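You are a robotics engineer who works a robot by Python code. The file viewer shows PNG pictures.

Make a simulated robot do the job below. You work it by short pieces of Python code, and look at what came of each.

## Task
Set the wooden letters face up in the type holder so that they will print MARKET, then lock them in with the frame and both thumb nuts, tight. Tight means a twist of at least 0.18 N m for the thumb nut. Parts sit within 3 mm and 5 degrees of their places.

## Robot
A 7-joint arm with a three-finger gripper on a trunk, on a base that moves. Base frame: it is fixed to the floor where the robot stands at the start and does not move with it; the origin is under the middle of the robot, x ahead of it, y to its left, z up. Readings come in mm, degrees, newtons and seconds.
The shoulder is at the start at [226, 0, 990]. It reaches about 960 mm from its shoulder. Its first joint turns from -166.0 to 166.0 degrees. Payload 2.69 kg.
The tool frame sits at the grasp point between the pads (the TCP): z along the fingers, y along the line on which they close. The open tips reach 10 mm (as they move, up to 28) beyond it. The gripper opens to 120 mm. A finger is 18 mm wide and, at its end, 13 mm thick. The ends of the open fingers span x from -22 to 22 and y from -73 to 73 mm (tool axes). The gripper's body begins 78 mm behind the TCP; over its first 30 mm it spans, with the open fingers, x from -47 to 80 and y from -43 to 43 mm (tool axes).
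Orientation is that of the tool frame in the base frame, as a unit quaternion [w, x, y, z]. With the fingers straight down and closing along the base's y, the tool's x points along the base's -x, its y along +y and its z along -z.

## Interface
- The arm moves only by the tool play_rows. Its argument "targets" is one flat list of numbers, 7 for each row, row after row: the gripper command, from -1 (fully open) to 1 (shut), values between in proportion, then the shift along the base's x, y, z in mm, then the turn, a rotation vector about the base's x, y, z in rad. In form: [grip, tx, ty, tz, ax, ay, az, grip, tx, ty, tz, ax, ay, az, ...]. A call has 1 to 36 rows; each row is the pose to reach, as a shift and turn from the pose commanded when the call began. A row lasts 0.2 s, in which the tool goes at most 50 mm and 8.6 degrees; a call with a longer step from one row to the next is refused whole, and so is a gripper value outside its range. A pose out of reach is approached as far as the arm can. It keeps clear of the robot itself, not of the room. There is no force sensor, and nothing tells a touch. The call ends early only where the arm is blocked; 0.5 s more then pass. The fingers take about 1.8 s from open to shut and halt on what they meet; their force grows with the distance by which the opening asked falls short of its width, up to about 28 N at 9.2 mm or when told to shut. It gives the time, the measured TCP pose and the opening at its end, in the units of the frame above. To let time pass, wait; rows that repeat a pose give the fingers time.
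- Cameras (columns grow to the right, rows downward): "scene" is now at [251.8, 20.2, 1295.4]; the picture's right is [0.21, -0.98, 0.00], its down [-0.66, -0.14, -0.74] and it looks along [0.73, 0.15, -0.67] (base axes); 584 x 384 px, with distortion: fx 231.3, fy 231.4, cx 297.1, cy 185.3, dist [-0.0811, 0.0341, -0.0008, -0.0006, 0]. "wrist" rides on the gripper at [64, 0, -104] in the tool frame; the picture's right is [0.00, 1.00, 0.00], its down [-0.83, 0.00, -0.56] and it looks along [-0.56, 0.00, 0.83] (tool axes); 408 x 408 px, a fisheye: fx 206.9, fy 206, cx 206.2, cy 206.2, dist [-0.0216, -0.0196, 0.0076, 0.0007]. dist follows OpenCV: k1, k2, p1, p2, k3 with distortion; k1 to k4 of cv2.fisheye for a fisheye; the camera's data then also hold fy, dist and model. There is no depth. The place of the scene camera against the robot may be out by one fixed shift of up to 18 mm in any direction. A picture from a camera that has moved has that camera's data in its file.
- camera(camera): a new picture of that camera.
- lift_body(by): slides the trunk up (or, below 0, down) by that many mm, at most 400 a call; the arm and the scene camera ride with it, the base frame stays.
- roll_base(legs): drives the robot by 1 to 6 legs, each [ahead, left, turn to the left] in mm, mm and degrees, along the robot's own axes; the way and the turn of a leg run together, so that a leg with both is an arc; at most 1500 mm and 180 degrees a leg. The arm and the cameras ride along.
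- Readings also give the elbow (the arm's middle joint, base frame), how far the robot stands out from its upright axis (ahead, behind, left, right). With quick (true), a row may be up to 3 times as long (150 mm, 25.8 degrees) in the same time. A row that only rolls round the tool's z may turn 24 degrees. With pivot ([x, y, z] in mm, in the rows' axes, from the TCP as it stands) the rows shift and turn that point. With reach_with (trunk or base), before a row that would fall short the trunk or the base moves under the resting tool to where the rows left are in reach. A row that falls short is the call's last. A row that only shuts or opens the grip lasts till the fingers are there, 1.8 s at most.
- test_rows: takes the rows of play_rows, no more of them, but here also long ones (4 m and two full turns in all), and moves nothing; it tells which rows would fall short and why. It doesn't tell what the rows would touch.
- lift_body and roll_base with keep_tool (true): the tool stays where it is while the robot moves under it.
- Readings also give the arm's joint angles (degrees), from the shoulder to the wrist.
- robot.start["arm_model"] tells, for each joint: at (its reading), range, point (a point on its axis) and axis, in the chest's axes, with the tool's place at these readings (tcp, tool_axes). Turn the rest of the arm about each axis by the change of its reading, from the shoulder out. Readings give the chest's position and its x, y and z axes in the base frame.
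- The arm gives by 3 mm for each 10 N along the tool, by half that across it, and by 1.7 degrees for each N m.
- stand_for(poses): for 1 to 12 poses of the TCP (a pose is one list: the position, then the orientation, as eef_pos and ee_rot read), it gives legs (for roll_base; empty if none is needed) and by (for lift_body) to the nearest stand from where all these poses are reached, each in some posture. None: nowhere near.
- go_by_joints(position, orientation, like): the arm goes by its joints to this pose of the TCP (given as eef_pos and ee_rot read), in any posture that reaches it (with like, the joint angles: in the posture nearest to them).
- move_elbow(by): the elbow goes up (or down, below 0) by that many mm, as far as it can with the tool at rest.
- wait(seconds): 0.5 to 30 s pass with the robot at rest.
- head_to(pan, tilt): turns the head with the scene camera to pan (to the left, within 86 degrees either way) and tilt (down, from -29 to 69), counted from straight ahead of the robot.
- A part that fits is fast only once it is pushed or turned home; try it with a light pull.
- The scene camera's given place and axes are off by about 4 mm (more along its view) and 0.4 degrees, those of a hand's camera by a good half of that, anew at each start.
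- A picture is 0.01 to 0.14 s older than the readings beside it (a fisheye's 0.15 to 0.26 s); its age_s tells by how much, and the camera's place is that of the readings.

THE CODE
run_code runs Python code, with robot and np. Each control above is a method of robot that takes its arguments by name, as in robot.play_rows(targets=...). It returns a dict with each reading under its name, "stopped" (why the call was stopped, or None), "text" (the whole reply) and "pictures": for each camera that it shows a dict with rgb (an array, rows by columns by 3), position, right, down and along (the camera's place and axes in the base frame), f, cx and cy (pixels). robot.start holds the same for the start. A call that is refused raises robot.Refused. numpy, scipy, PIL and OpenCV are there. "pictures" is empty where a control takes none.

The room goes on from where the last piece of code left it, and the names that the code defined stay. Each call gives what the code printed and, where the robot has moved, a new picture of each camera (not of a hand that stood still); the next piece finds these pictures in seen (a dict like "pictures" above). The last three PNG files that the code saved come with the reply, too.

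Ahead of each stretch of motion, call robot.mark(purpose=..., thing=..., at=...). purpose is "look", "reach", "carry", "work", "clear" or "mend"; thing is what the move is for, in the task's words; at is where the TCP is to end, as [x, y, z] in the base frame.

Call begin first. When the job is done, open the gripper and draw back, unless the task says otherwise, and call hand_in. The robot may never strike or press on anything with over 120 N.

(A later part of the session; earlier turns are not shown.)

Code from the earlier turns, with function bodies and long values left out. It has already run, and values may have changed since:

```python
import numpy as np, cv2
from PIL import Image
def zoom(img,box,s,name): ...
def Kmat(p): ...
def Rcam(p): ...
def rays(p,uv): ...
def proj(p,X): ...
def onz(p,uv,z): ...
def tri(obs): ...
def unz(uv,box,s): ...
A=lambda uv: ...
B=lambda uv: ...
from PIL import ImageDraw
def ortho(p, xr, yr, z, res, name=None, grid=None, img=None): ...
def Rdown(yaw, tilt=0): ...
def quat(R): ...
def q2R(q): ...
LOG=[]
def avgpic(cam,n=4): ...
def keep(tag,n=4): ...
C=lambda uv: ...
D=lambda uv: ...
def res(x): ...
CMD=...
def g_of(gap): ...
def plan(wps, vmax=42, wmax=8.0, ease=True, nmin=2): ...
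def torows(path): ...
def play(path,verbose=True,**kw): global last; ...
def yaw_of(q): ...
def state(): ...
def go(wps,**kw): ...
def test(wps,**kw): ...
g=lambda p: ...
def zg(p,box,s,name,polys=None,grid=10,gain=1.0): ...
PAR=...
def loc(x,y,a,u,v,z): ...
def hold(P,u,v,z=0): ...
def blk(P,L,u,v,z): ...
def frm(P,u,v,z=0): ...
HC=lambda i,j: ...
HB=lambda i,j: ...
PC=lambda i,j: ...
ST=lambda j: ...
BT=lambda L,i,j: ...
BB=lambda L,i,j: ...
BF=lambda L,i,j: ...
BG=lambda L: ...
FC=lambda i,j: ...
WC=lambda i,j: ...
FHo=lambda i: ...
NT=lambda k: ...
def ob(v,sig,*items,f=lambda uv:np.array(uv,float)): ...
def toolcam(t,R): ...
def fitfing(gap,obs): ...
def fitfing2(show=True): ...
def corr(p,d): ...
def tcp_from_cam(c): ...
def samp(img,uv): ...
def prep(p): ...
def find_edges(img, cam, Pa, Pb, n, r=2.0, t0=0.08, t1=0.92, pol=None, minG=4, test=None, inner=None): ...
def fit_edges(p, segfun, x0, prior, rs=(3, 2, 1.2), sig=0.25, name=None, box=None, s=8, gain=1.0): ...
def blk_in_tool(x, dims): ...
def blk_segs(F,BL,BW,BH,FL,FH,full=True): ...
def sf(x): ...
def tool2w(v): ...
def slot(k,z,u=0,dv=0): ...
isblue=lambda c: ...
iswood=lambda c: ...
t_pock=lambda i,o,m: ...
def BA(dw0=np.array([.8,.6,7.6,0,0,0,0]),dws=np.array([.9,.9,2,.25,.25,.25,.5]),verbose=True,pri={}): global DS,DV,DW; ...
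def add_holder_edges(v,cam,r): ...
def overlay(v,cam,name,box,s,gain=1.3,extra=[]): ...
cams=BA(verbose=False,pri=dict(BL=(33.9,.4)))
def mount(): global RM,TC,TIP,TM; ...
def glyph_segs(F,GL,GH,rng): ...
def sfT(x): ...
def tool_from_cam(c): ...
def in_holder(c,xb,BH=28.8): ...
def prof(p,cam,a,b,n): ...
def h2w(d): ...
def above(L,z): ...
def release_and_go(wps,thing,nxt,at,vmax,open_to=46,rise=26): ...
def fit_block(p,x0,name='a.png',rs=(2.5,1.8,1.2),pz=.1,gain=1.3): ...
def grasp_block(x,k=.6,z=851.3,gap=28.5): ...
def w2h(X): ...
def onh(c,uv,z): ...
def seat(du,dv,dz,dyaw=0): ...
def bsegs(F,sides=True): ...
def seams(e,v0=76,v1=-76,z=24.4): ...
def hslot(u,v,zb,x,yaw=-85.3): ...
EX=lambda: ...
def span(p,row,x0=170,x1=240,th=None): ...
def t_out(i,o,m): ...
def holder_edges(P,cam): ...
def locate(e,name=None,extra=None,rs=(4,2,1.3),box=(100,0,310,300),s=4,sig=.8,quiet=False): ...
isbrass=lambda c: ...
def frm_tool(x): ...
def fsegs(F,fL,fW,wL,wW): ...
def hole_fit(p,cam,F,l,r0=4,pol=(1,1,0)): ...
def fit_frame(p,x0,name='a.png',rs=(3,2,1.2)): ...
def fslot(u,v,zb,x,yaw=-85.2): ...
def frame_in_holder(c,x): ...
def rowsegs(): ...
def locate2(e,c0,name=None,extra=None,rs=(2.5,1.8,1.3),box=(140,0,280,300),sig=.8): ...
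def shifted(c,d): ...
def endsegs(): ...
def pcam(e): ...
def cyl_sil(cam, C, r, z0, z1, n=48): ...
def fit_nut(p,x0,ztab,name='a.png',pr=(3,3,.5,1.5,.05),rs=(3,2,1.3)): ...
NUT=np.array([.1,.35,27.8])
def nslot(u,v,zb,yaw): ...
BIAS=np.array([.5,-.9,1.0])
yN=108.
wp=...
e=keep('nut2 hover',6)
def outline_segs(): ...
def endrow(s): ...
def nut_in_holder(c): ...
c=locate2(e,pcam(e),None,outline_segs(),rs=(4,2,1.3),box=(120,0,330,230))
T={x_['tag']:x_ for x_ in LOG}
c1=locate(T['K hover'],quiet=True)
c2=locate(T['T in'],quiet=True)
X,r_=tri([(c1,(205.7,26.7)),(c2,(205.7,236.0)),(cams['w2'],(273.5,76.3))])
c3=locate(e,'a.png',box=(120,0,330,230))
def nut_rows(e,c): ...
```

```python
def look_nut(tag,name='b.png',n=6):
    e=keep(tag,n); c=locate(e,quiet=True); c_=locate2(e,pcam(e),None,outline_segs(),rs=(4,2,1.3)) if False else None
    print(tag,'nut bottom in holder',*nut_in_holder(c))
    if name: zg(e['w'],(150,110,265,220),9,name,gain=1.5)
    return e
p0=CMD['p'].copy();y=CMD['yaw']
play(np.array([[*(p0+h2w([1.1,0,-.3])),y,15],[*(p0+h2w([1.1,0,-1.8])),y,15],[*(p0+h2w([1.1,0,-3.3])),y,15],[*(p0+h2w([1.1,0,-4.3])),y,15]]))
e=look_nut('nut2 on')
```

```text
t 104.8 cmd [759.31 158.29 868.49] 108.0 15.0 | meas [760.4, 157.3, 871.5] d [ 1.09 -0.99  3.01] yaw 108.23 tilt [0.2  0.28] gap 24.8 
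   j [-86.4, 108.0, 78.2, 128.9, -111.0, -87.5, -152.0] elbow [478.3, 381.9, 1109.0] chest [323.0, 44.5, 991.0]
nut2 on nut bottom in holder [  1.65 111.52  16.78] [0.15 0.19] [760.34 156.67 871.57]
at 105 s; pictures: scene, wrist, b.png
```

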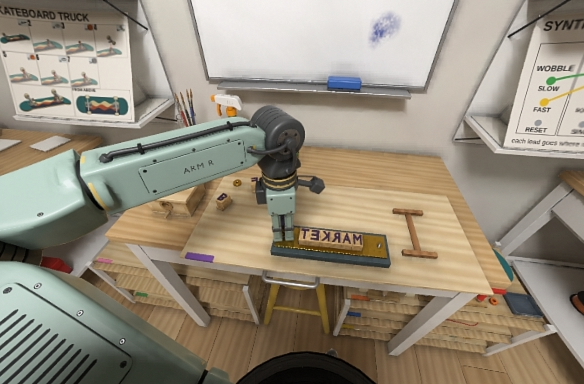

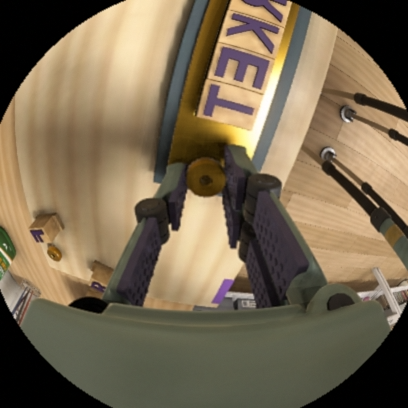

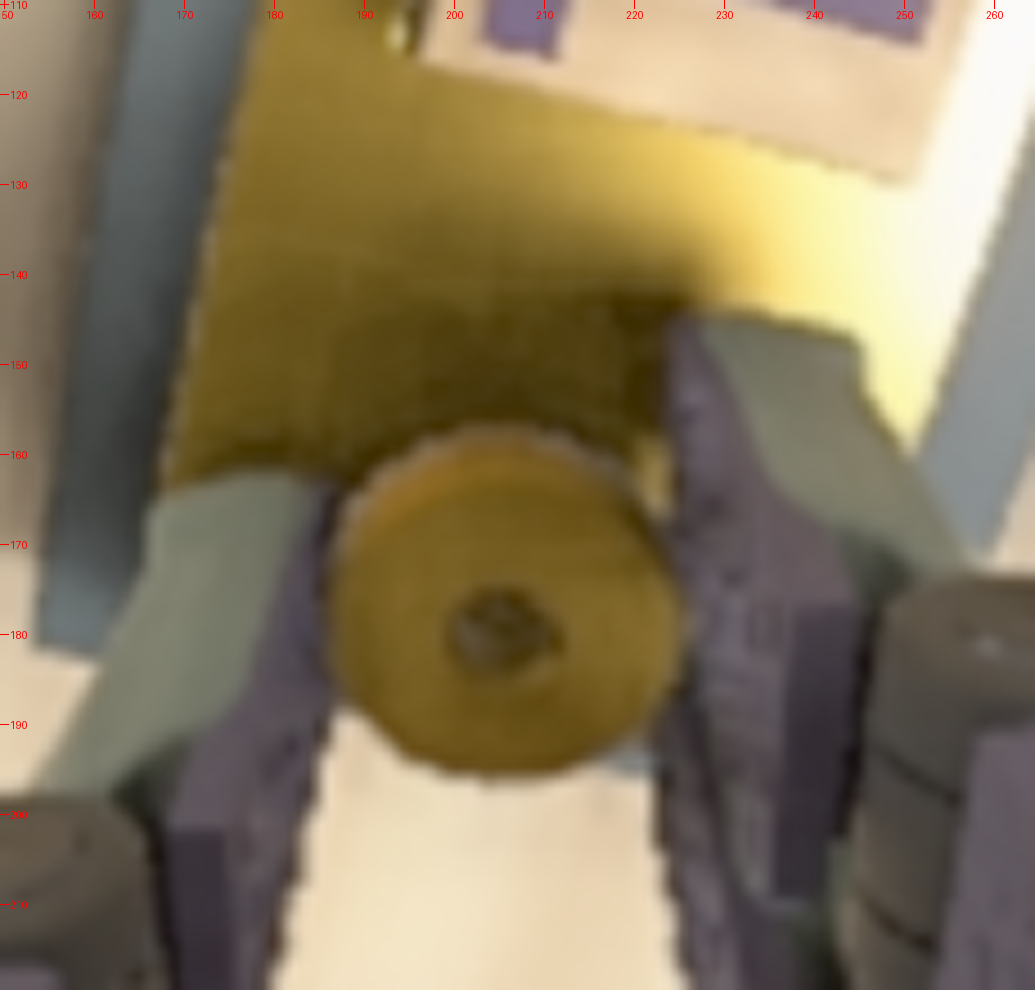

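```python
p0=CMD['p'].copy();y=CMD['yaw']
play(np.array([[*(p0+h2w([-.5,.2,.8])),y,15],[*(p0+h2w([-1.0,.4,.8])),y,15]]))
e=look_nut('nut2 on2')
```

```text
t 105.4 cmd [758.28 158.6  869.29] 108.0 15.0 | meas [760.2, 157.4, 871.5] d [ 1.92 -1.2   2.21] yaw 108.23 tilt [0.23 0.12] gap 24.8 
   j [-86.6, 108.0, 78.2, 129.0, -111.0, -87.4, -152.0] elbow [475.9, 384.7, 1110.2] chest [323.0, 44.4, 990.9]
nut2 on2 nut bottom in holder [  1.6  111.62  16.58] [0.22 0.1 ] [760.25 156.8  871.38]
at 105 s; pictures: scene, wrist, b.png
```

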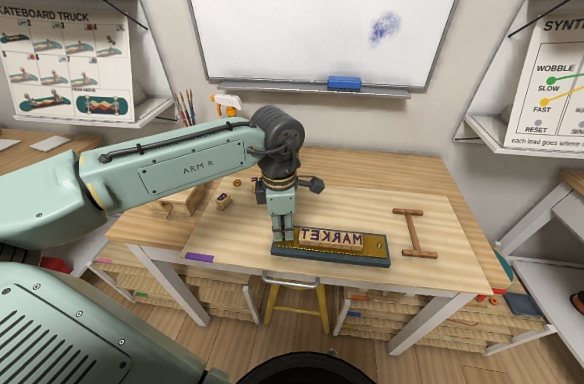

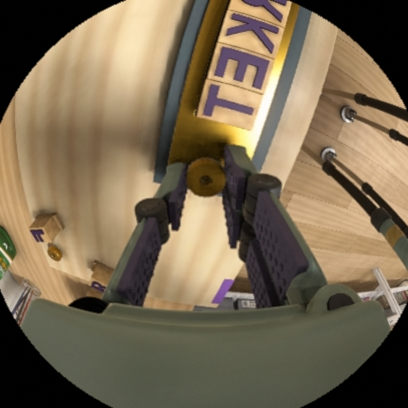

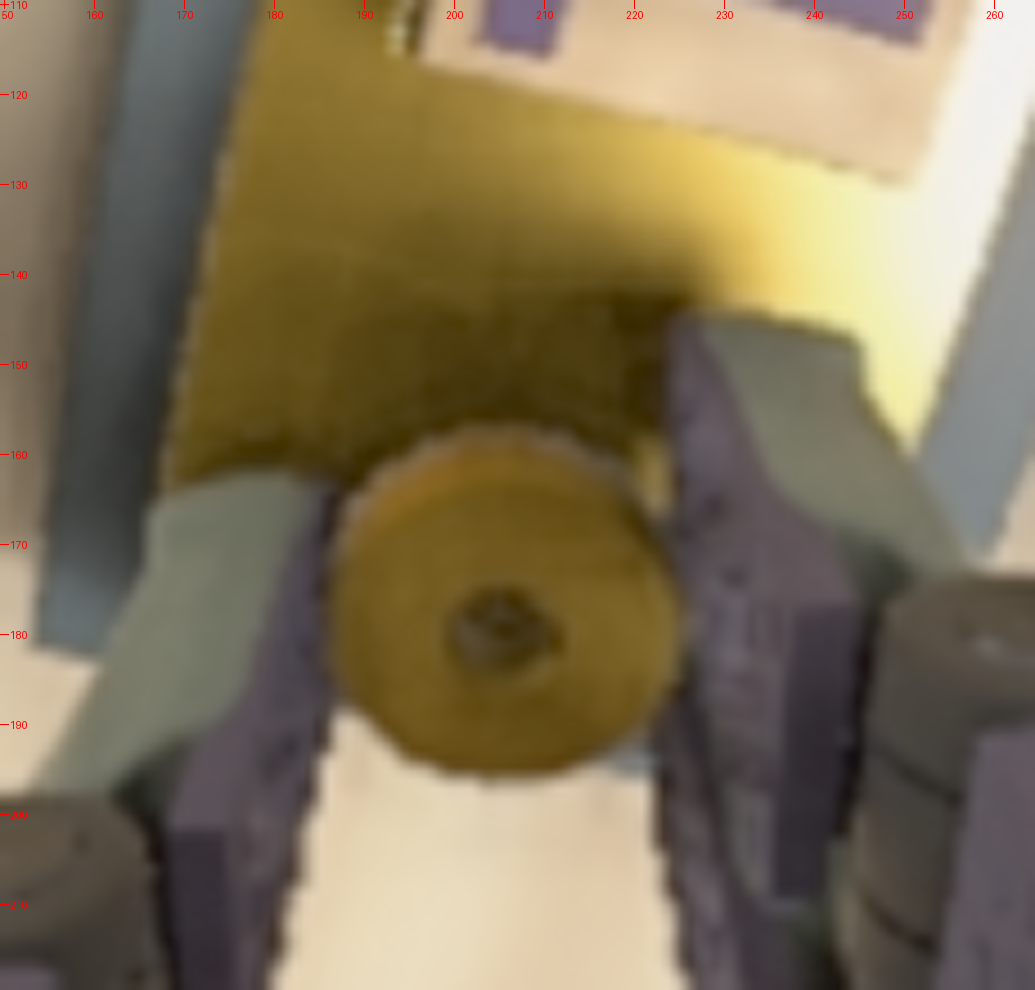

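```python
robot.mark(purpose='work',thing='thumb nut',at=[float(a) for a in CMD['p']+[0,0,-8]])
def axis_xy(): return CMD['p']+Rdown(CMD['yaw'])@np.array([NUT[0],NUT[1],0])
def turn(dyaw,dz=0.,dxy=(0,0),gap=None,step=8.4,ease=True):
    ax=axis_xy(); n=int(np.ceil(abs(dyaw)/step)); w=np.ones(n+(1 if ease else 0))
    if ease: w[0]=.6;w[-1]=.4
    u=np.cumsum(w)/w.sum(); rows=[]
    for t in u:
        yw=CMD['yaw']+dyaw*t; p=ax+h2w([dxy[0]*min(1,2*t),dxy[1]*min(1,2*t),dz*t])-Rdown(yw)@np.array([NUT[0],NUT[1],0])
        rows.append([*p,yw,CMD['gap'] if gap is None else gap])
    return np.array(rows)
play(turn(-25,0,(-.7,.2)))
e=look_nut('nut2 t1')
```

```text
t 106.5 cmd [757.63 158.6  869.29] 83.0 15.0 | meas [758.1, 158.3, 869.9] d [ 0.47 -0.3   0.61] yaw 83.03 tilt [0.25 0.07] gap 24.8 
   j [-85.9, 103.7, 76.5, 129.3, -108.9, -91.4, -128.3] elbow [479.8, 391.3, 1083.1] chest [323.2, 44.5, 990.8]
nut2 t1 nut bottom in holder [ -1.04 113.55  14.73] [1.33 0.09] [756.98 158.38 869.52]
at 107 s; pictures: scene, wrist, b.png
```

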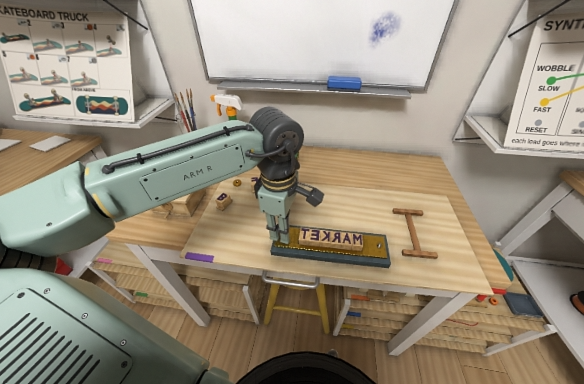

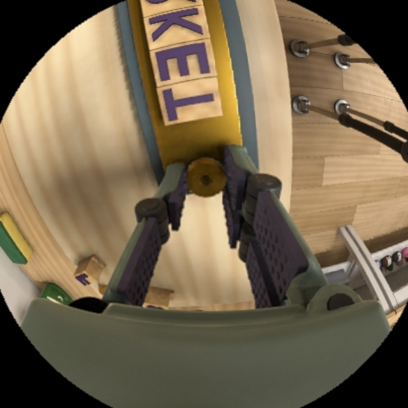

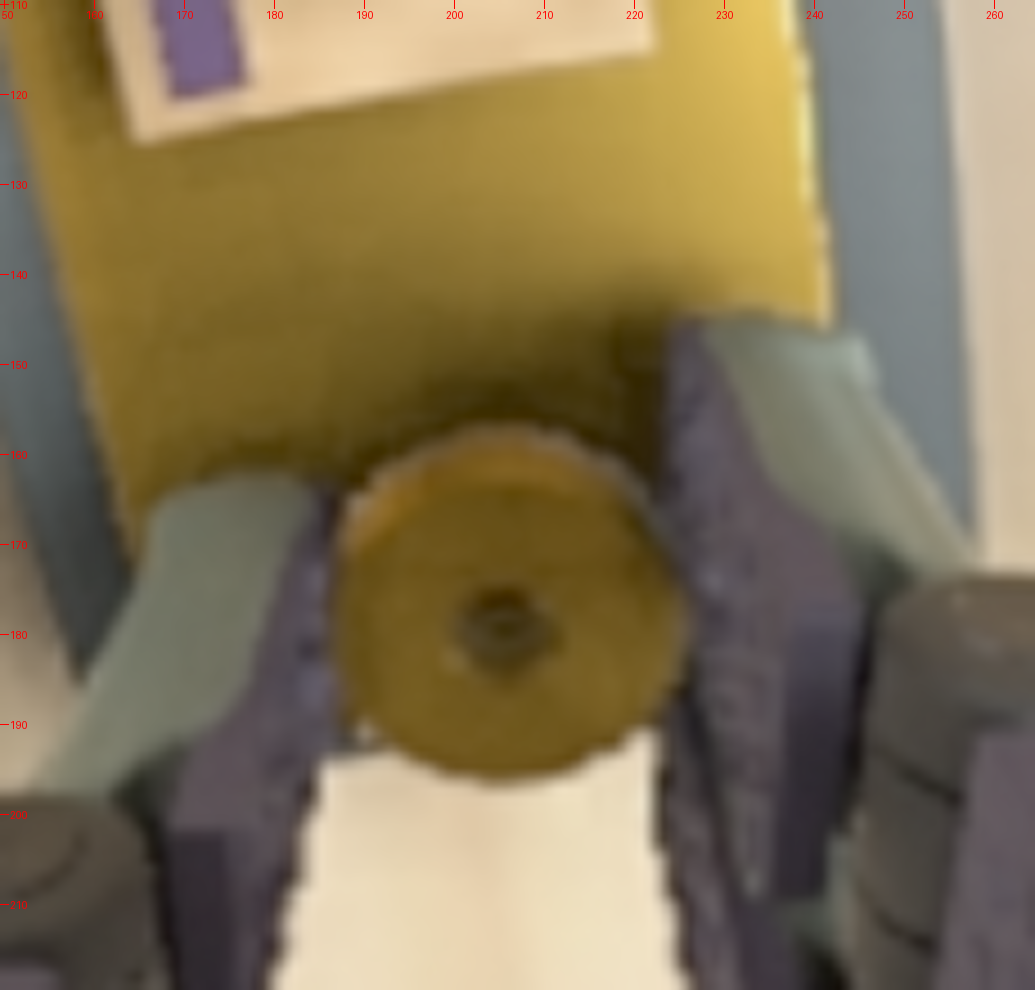

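```python
def look_nut(tag,name='b.png',n=5,side=1):
    e=keep(tag,n)
    try:
        x,sd,info=fit_edges(e['w'],lambda x:(corr(pcam(e),x),outline_segs()),np.zeros(6),np.array([1.2,1.2,1.2,.12,.12,.3]),rs=(4,2,1.3),sig=1.0)
        e['cam']=corr(pcam(e),x); print(tag,'nut bottom in holder',*nut_in_holder(e['cam']),[a for a,b in info['per']])
    except Exception as ex: print(ex)
    if name: zg(e['w'],(150,110,265,220),9,name,gain=1.5)
    return e
look_nut('nut2 t1b',None)
play(turn(-90,-2.8,(.3,-.4)))
e=look_nut('nut2 t2')
```

```text
nut2 t1b nut bottom in holder [ -1.1  113.6   14.08] [1.4  0.09] [756.88 158.43 868.88] [57, 0, 52, 0]
t 109.4 cmd [757.66 157.81 866.49] -7.0 15.0 | meas [758.0, 156.4, 867.8] d [ 0.34 -1.41  1.31] yaw -6.77 tilt [-0.01 -0.11] gap 24.8 
   j [-83.9, 96.5, 73.7, 129.4, -105.6, -98.3, -40.5] elbow [493.1, 396.5, 1040.5] chest [323.2, 45.0, 991.5]
nut2 t2 nut bottom in holder [  2.29 111.9    9.16] [0.02 0.05] [760.77 156.6  863.96] [84, 15, 105, 1]
at 109 s; pictures: scene, wrist, b.png
```

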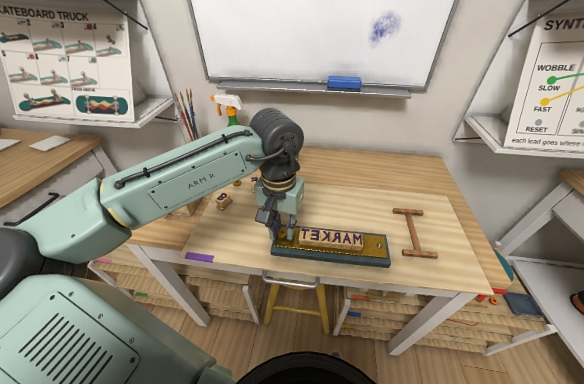

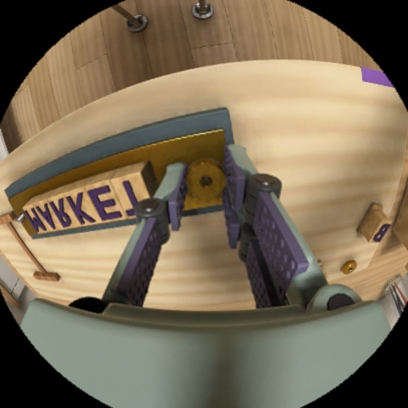

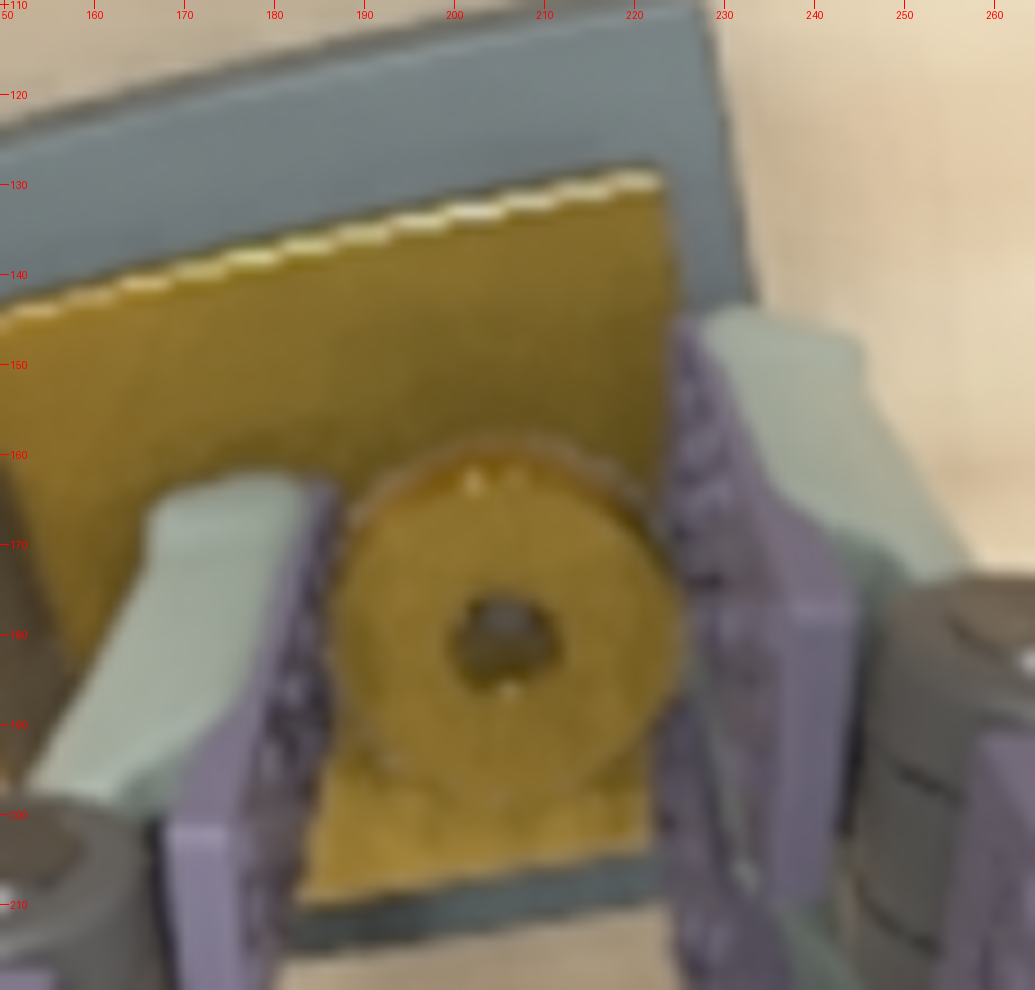

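```python
T={x_['tag']:x_ for x_ in LOG}
def strip(tags,box=(178,150,234,206),s=7,name='a.png',gain=1.6):
    ims=[]
    for t in tags:
        zg(T[t]['w'],box,s,'/tmp/t.png',gain=gain); I=Image.open('/tmp/t.png').copy(); ImageDraw.Draw(I).text((40,30),t,fill=(255,255,255)); ims.append(np.array(I))
    rows=[np.hstack(ims[i:i+3]+[np.zeros_like(ims[0])]*(3-len(ims[i:i+3]))) for i in range(0,len(ims),3)]
    Image.fromarray(np.vstack(rows)).save(name)
strip(['nut2 gripped','nut2 hover','nut2 on','nut2 on2','nut2 t1','nut2 t2'],s=9)
def outline_segs(cam):
    cl=w2h(cam['position'])
    ok=lambda i,o,m:(o[:,0]>i[:,0]+8)&(i[:,2]>.85*i[:,0])&(i[:,1]<1.12*i[:,2])&(i[:,1]>i[:,0]*.97)&~isbrass(o)&(o[:,0]>o[:,2]*1.08)
    a,b=PAR['HW']/2,PAR['HL']/2; sg=[]
    for s in(1,-1):
        z=-PAR['HH'] if cl[0]*s>a else 0
        sg.append((hold(PAR,s*a,-b,z),hold(PAR,s*a,b,z),dict(n=110,t0=.005,t1=.995,pol=(1,.3,-.5),inner=h2w([-s,0,0]),minG=3,test=ok)))
        z=-PAR['HH'] if cl[1]*s>b else 0
        sg.append((hold(PAR,-a,s*b,z),hold(PAR,a,s*b,z),dict(n=50,t0=.02,t1=.98,pol=(1,.3,-.5),inner=h2w([0,-s,0]),minG=3,test=ok)))
    return sg
def loc3(e,name=None):
    c0=pcam(e);sg=outline_segs(c0)
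    x,sd,info=fit_edges(e['w'],lambda x:(corr(c0,x),sg),np.zeros(6),np.array([1.,1.,1.,.15,.15,.3]),rs=(3,2,1.3),sig=1.0,name=name,box=(0,0,407,320),s=3,gain=1.3)
    e['cam']=corr(c0,x); print(e['tag'],*nut_in_holder(e['cam']),e['pos'],x,info); return e['cam']
for t in('nut2 hover','nut2 on','nut2 t1','nut2 t2'): loc3(T[t],{'nut2 t1':'b.png','nut2 t2':'c.png'}.get(t))
```

```text
nut2 hover [ -1.55 112.37  15.82] [-0.16  0.05] [757.24 157.31 870.61] [757.3 156.8 872.4] [ 0.5  -0.92  1.14 -0.07 -0.05  0.56] {'rms': 0.32, 'per': [(45, -0.12), (6, -0.05), (57, -0.03), (0, None)]}
nut2 on [  1.23 112.19  15.21] [0.08 0.3 ] [759.9  157.24 870.01] [760.4 157.3 871.5] [ 0.9  -1.16  1.7  -0.14 -0.03  0.15] {'rms': 0.39, 'per': [(45, -0.2), (4, -0.12), (57, -0.0), (0, None)]}
nut2 t1 [ -1.04 113.75  14.26] [1.25 0.13] [757.   158.56 869.06] [758.1 158.3 869.9] [ 0.77 -0.99  1.42 -0.1   0.23 -2.23] {'rms': 0.26, 'per': [(59, -0.04), (0, None), (52, -0.03), (0, None)]}
nut2 t2 [ -0.17 111.69  12.53] [0.03 0.11] [758.33 156.16 867.32] [758.  156.4 867.8] [-0.7  -0.44  0.67  0.02  0.08  0.18] {'rms': 0.15, 'per': [(87, -0.01), (16, -0.06), (110, 0.0), (9, -0.21)]}
at 109 s; pictures: a.png, b.png, c.png
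```

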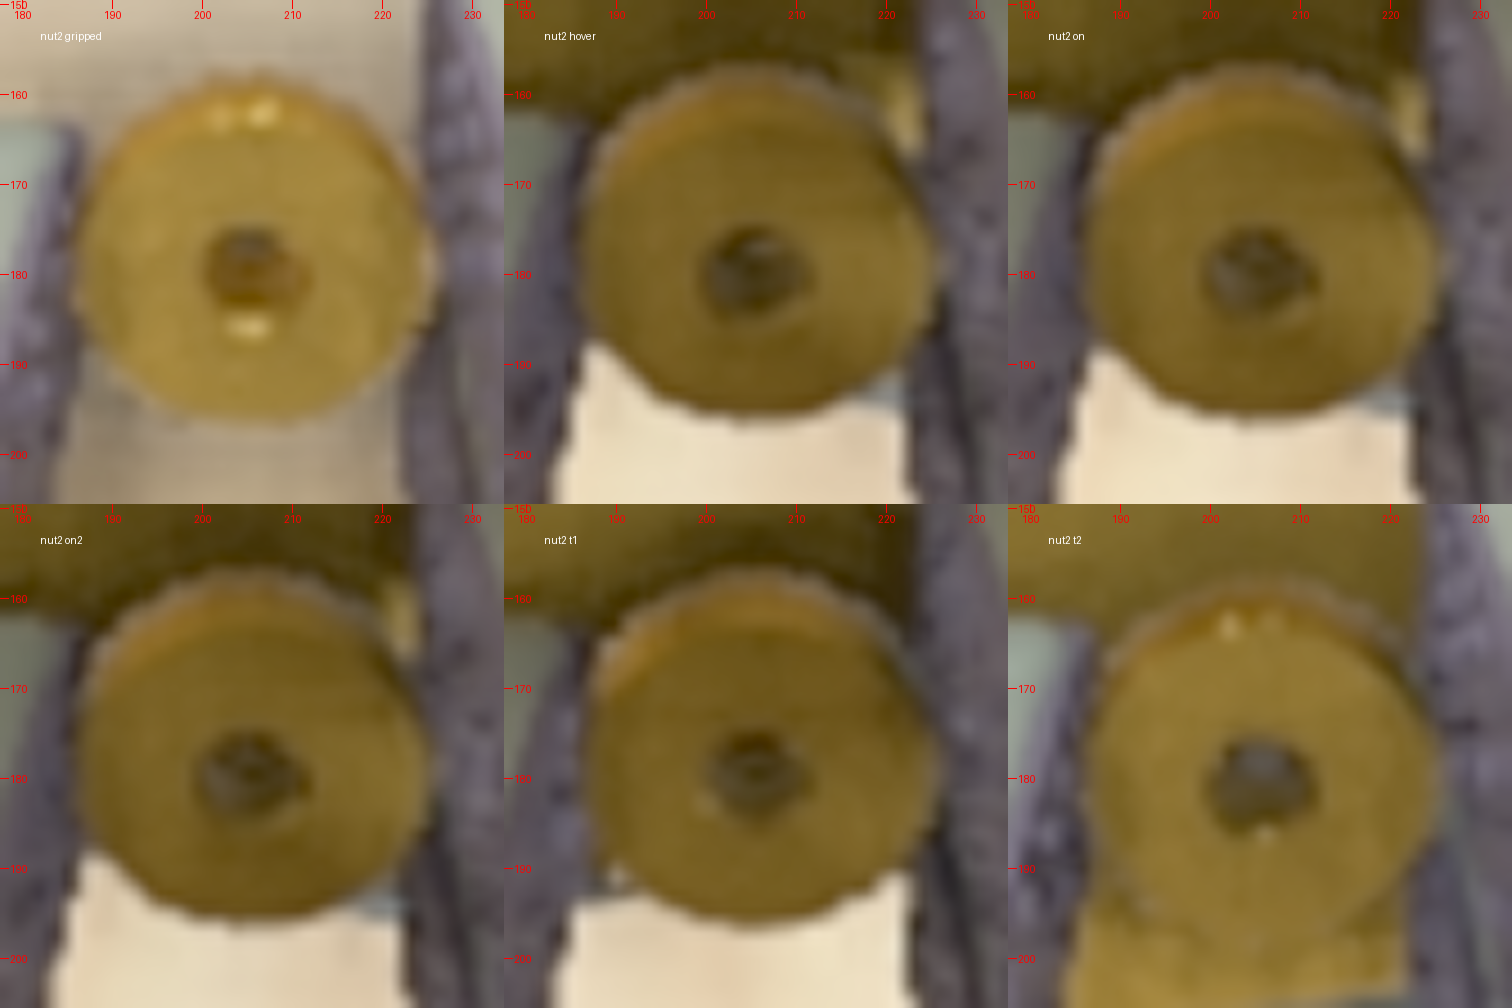

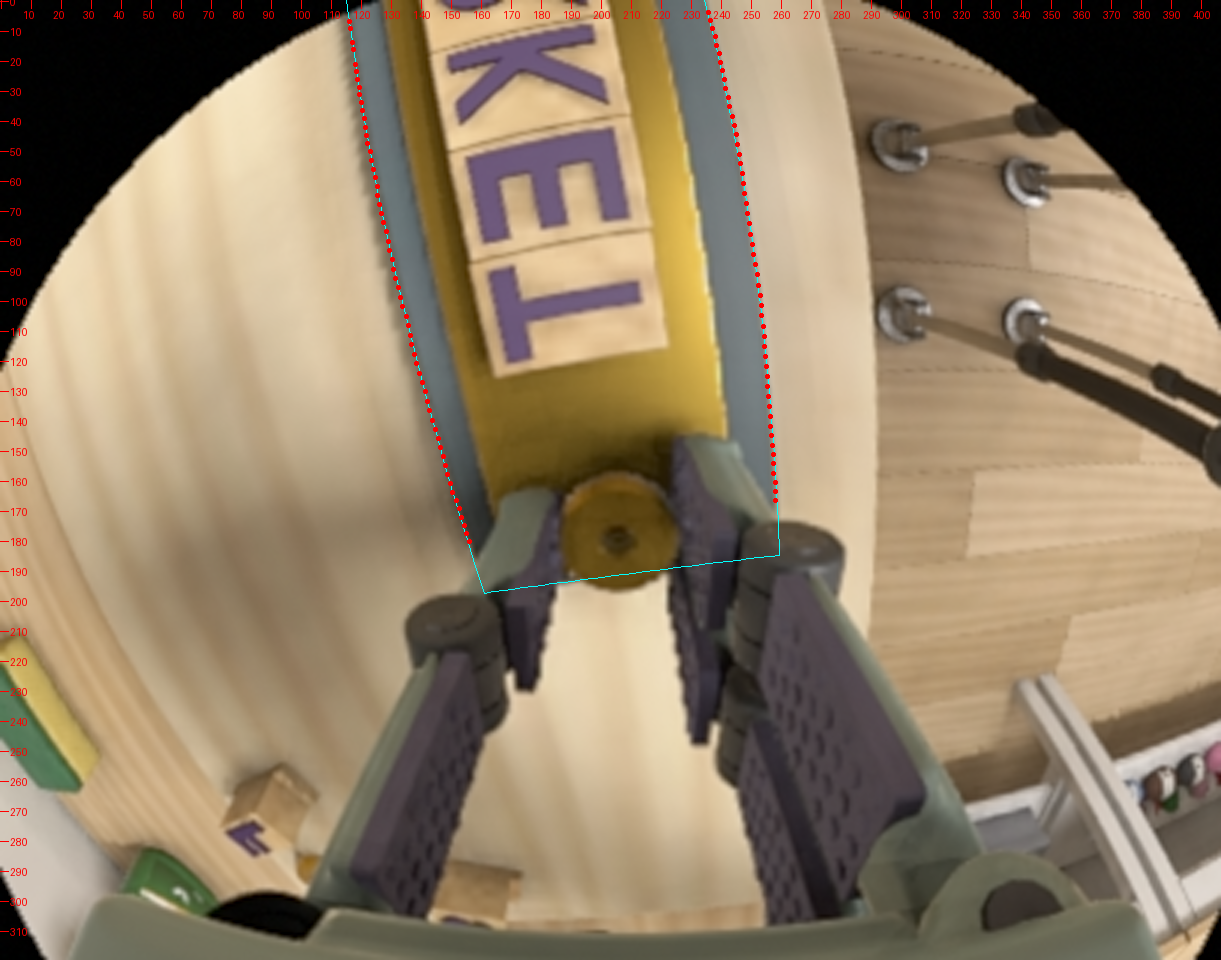

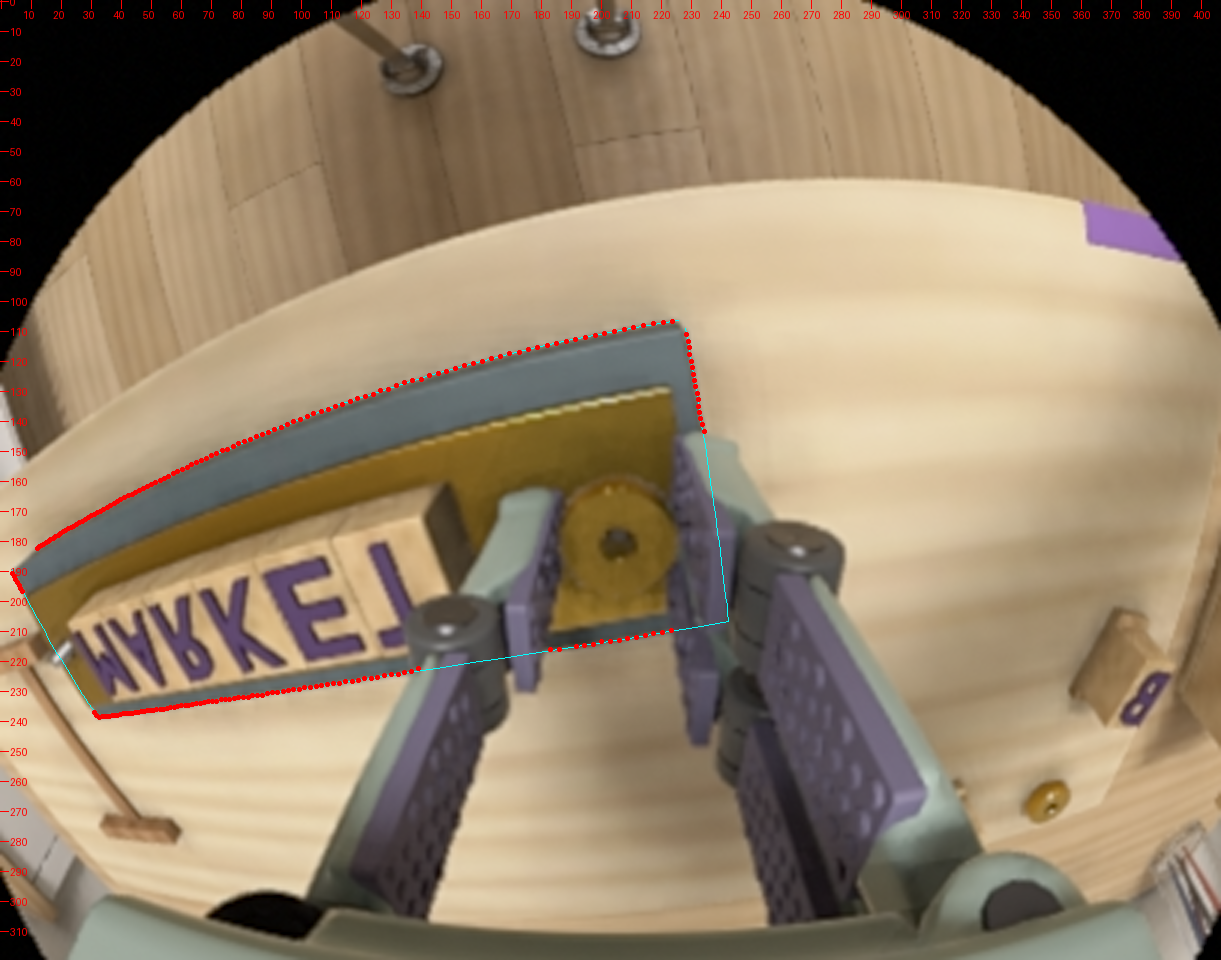

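```python
def dwell(path,n=1): return np.vstack([path]+[path[-1:]]*n)
pth=dwell(turn(-200,-.6,(0,0)))
print(robot.test_rows(targets=torows(pth))['text'])
play(pth)
e=keep('nut2 t3',5);loc3(e,'b.png');T[e['tag']]=e
strip(['nut2 t1','nut2 t2','nut2 t3'],s=9)
```

```text
every row is in reach
t 114.8 cmd [757.67 158.52 865.89] -207.0 15.0 | meas [757.2, 159.4, 864.1] d [-0.47  0.88 -1.79] yaw 153.07 tilt [-0.28  0.3 ] gap 24.2 
   j [-83.5, 95.5, 73.5, 129.4, -104.8, -99.5, 159.1] elbow [496.1, 394.9, 1034.1] chest [323.2, 45.2, 991.1]
nut2 t3 [ -1.12 112.28   9.7 ] [-0.11  0.69] [757.41 157.1  864.5 ] [757.2 159.4 864.1] [ 1.71 -0.91  0.04  0.05  0.08 -0.82] {'rms': 0.12, 'per': [(0, None), (16, -0.16), (67, 0.01), (0, None)]}
at 115 s; pictures: scene, wrist, b.png, t.png, a.png
```

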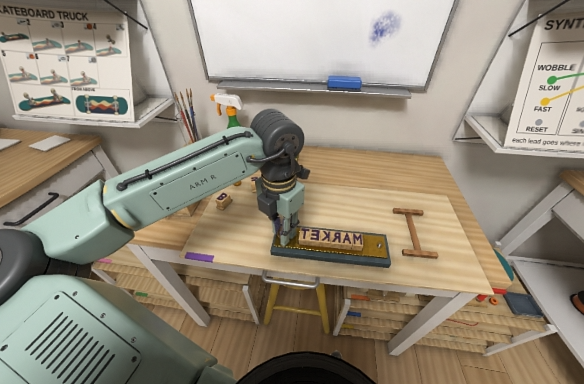

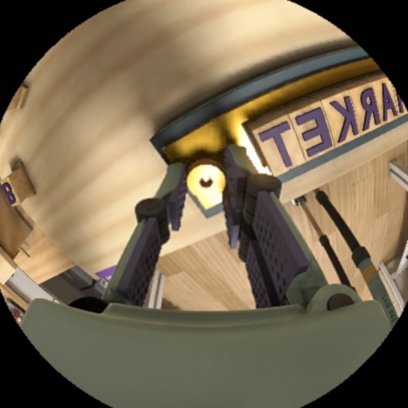

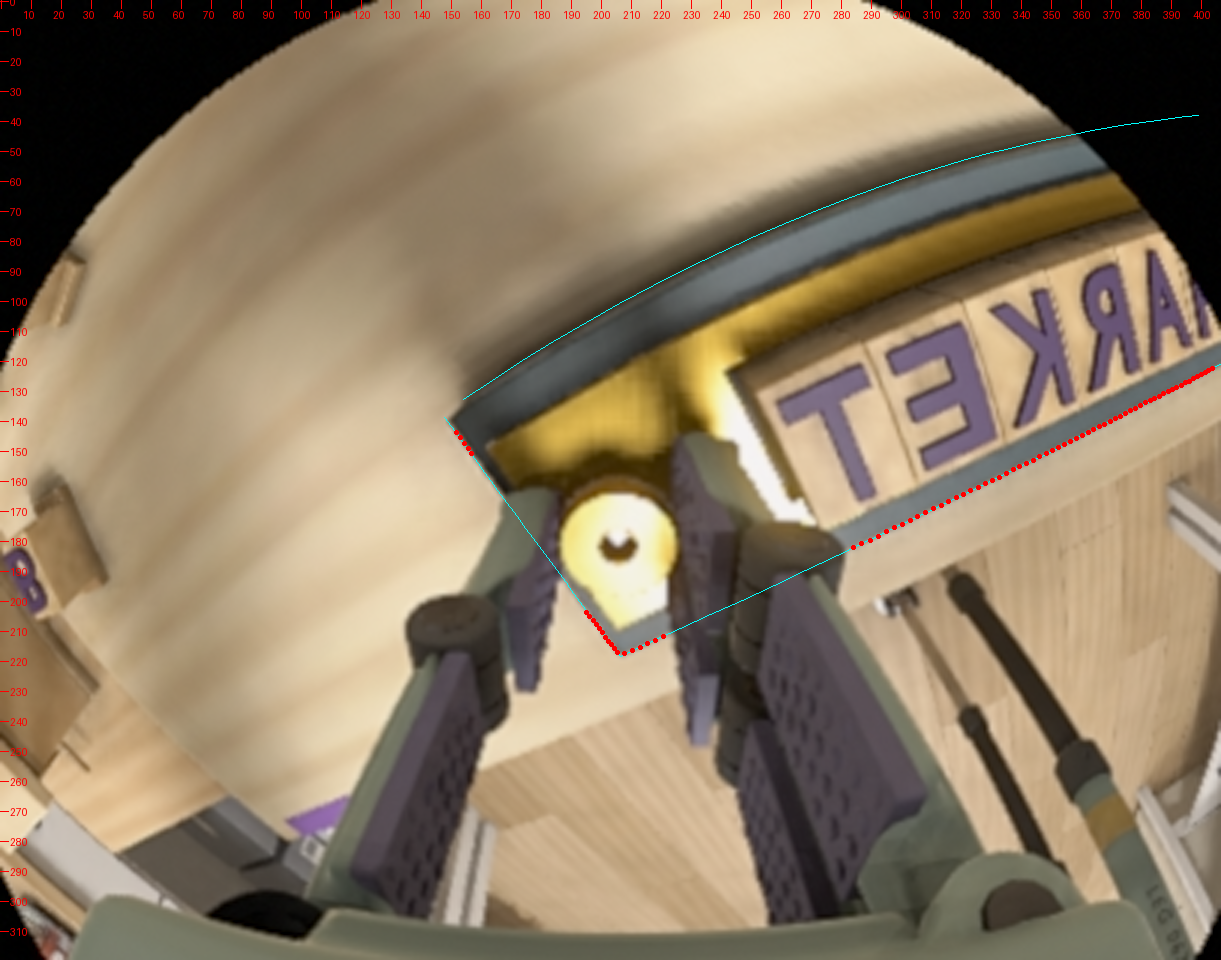

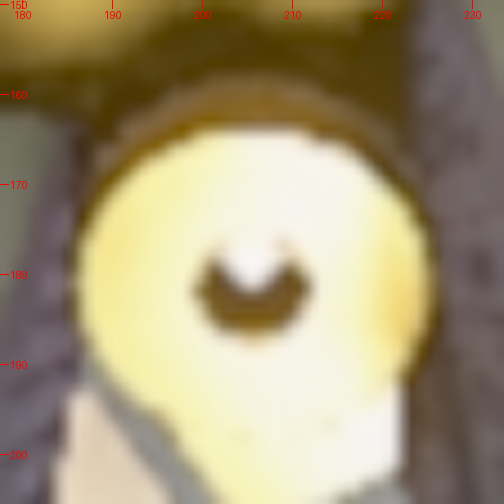

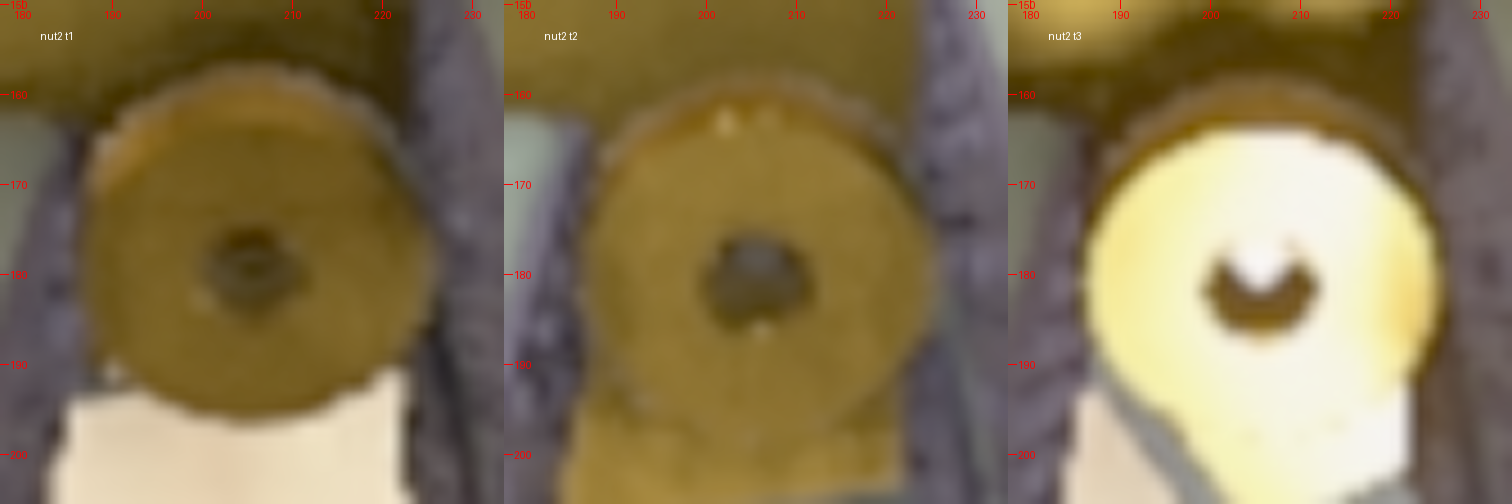

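```python
def roll(dyaw,gap,step=21.,dz=0):
    n=int(np.ceil(abs(dyaw)/step+1.0)); w=np.ones(n); w[0]=.6; w[-1]=.4
    u=np.cumsum(w)/w.sum()
    return np.array([[*(CMD['p']+[0,0,dz*t]),CMD['yaw']+dyaw*t,gap] for t in u])
def strip(tags,box=(178,150,234,206),s=7,name='a.png',gain=1.6):
    T={x_['tag']:x_ for x_ in LOG};ims=[]
    for t in tags:
        zg(T[t]['w'],box,s,name,gain=gain); I=Image.open(name).copy(); ImageDraw.Draw(I).text((40,30),t,fill=(255,0,0)); ims.append(np.array(I))
    rows=[np.hstack(ims[i:i+3]+[np.zeros_like(ims[0])]*(3-len(ims[i:i+3]))) for i in range(0,len(ims),3)]
    Image.fromarray(np.vstack(rows)).save(name)
play(np.array([[*CMD['p'],CMD['yaw'],33]]))
e=keep('nut2 open1',5);loc3(e)
play(dwell(roll(322,33)))
e=keep('nut2 back1',5);loc3(e,'b.png')
strip(['nut2 t3','nut2 open1','nut2 back1'],box=(174,146,238,210),s=8)
```

```text
t 115.3 cmd [757.67 158.52 865.89] -207.0 33.0 | meas [758.3, 157.8, 866.4] d [ 0.63 -0.72  0.51] yaw 153.04 tilt [-0.14 -0.08] gap 32.4 
   j [-83.5, 95.3, 73.2, 129.3, -105.1, -99.4, 159.3] elbow [495.8, 395.2, 1033.1] chest [323.1, 44.9, 991.1]
nut2 open1 [ -0.61 111.19  11.14] [-0.2  -0.23] [758.05 156.5  865.93] [758.3 157.8 866.4] [ 1.12 -0.76  0.03  0.06  0.05  0.19] {'rms': 0.1, 'per': [(0, None), (14, -0.09), (71, -0.0), (0, None)]}
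t 119.1 cmd [757.67 158.52 865.89] 115.0 33.0 | meas [757.9, 157.6, 868.6] d [ 0.23 -0.92  2.71] yaw 115.32 tilt [-0.1   0.06] gap 32.4 
   j [-87.3, 111.5, 79.8, 129.2, -113.0, -84.2, -157.8] elbow [473.7, 377.9, 1128.3] chest [321.8, 43.5, 988.1]
nut2 back1 [ -0.89 112.28  10.69] [-0.69 -0.13] [758.13 157.39 865.48] [757.9 157.6 868.6] [-0.28 -0.86  2.18 -0.05 -0.21  1.52] {'rms': 0.44, 'per': [(27, -0.1), (4, 0.08), (54, -0.02), (0, None)]}
at 119 s; pictures: scene, wrist, b.png, a.png
```

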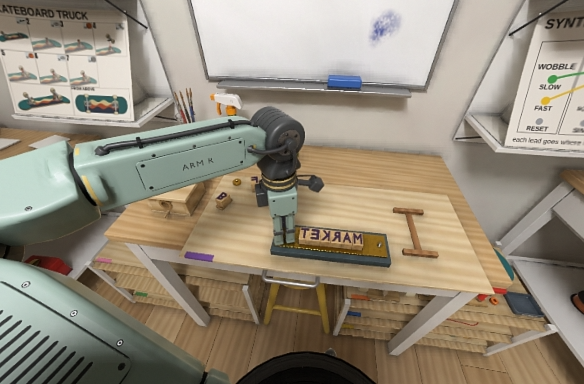

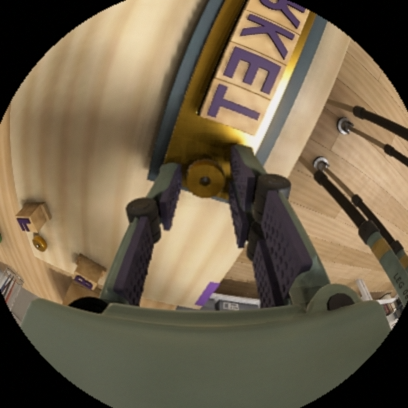

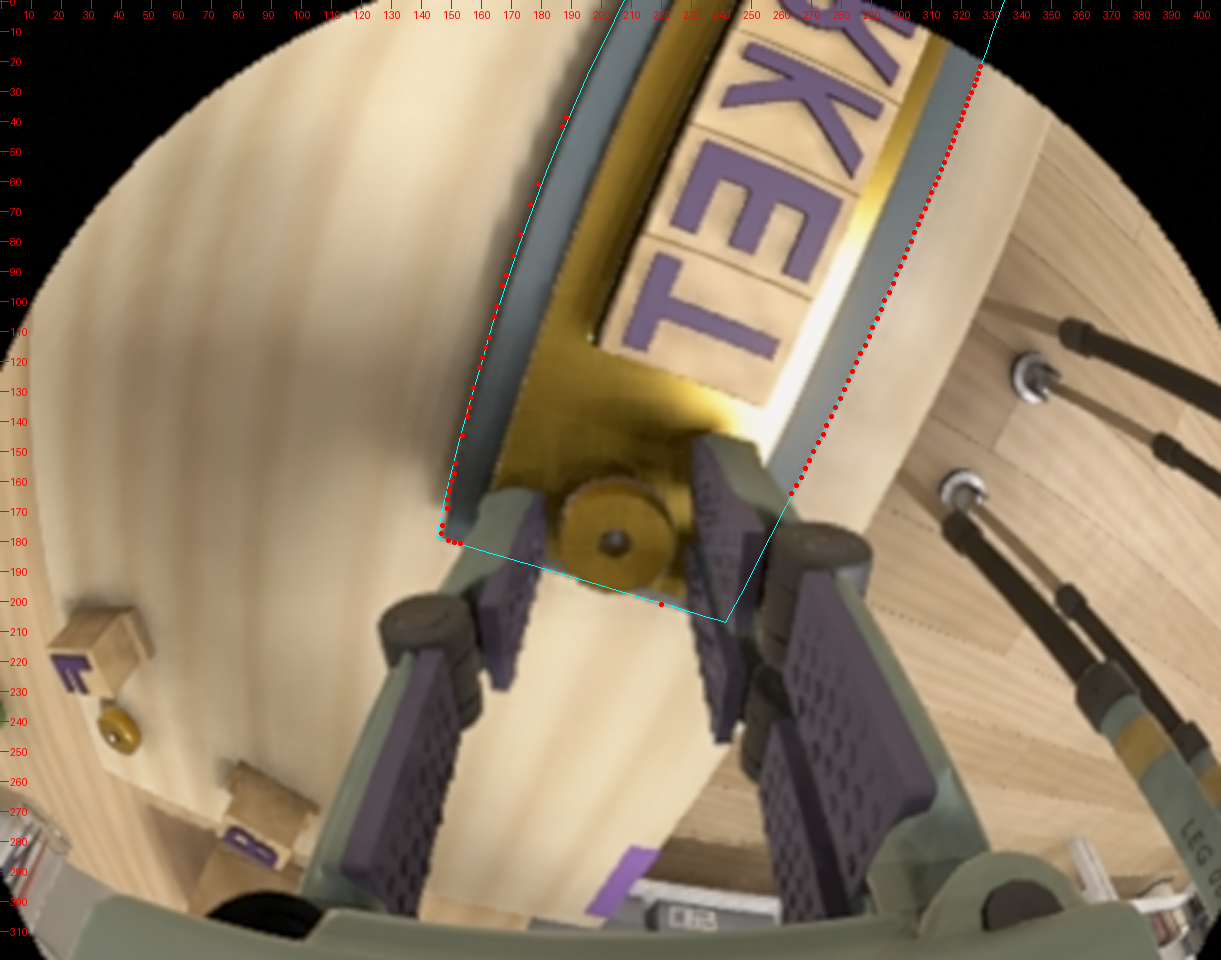

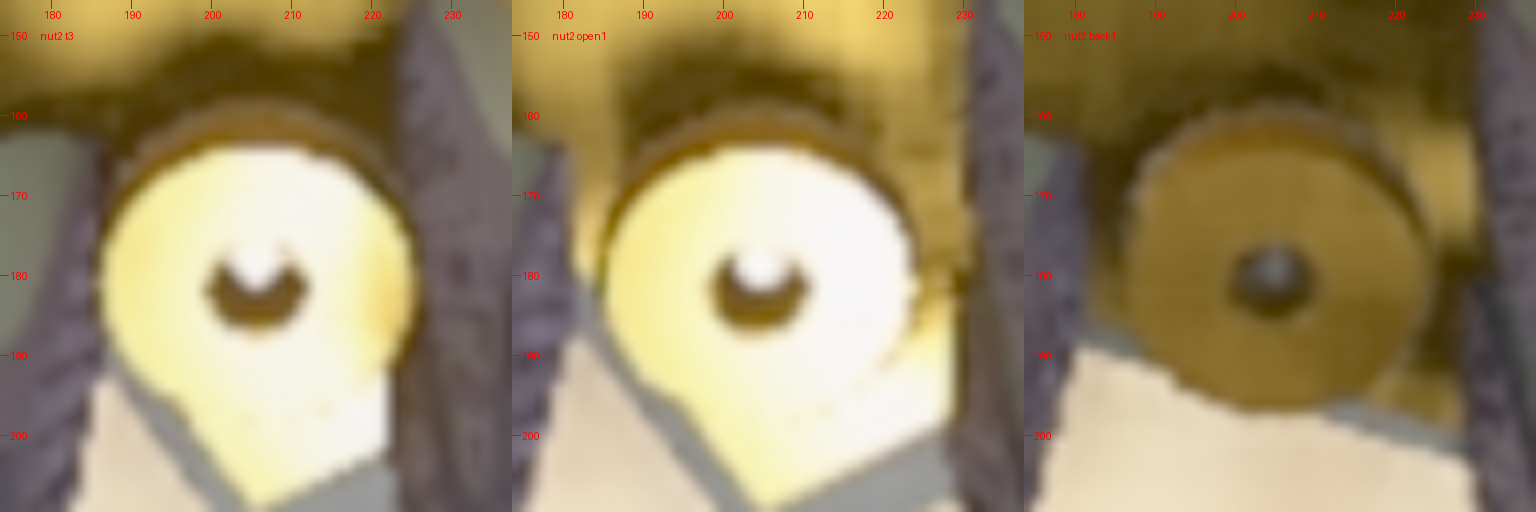

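```python
ax=np.array([757.9,158.1])
def regrip(z,gap=15,n=1):
    p=np.r_[ax,z]
    rows=[[*p,CMD['yaw'],CMD['gap']]] if np.linalg.norm(p-CMD['p'])>.05 else []
    return np.array(rows+[[*p,CMD['yaw'],gap]]*n)
play(regrip(864.2))
e=keep('nut2 g2',4);loc3(e)
pth=dwell(roll(-322,15,step=17,dz=-1.6),2)
try: play(pth)
except robot.Refused as ex:
    print('refused',ex)
e=keep('nut2 t4',5);loc3(e)
strip(['nut2 g2','nut2 t3','nut2 t4'],box=(174,146,238,210),s=8)
```

```text
t 120.0 cmd [757.9 158.1 864.2] 115.0 15.0 | meas [758.5, 158.5, 864.3] d [0.6 0.4 0.1] yaw 115.16 tilt [0.06 0.1 ] gap 24.8 
   j [-87.3, 111.3, 80.0, 129.3, -112.6, -84.1, -157.8] elbow [472.1, 374.1, 1124.2] chest [321.9, 43.6, 988.1]
nut2 g2 [ -0.38 112.35   8.89] [-0.12  0.2 ] [758.36 157.36 863.68] [758.5 158.5 864.3] [ 0.54 -0.77  0.66 -0.11 -0.06  0.23] {'rms': 0.42, 'per': [(34, -0.12), (6, -0.06), (57, 0.0), (0, None)]}
t 124.5 cmd [757.9 158.1 862.6] -207.0 15.0 | meas [759.0, 157.9, 863.9] d [ 1.1 -0.2  1.3] yaw 152.93 tilt [ 0.08 -0.14] gap 24.8 
   j [-83.5, 94.6, 73.5, 129.5, -104.1, -99.6, 159.3] elbow [494.0, 399.3, 1032.9] chest [322.5, 44.3, 992.7]
nut2 t4 [  1.07 111.21  10.56] [ 0.07 -0.13] [759.59 156.61 865.35] [759.  157.9 863.9] [ 0.74 -0.61 -1.69  0.05  0.04  0.08] {'rms': 0.2, 'per': [(2, 1.2), (24, -0.09), (69, -0.01), (0, None)]}
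at 125 s; pictures: scene, wrist, a.png
```

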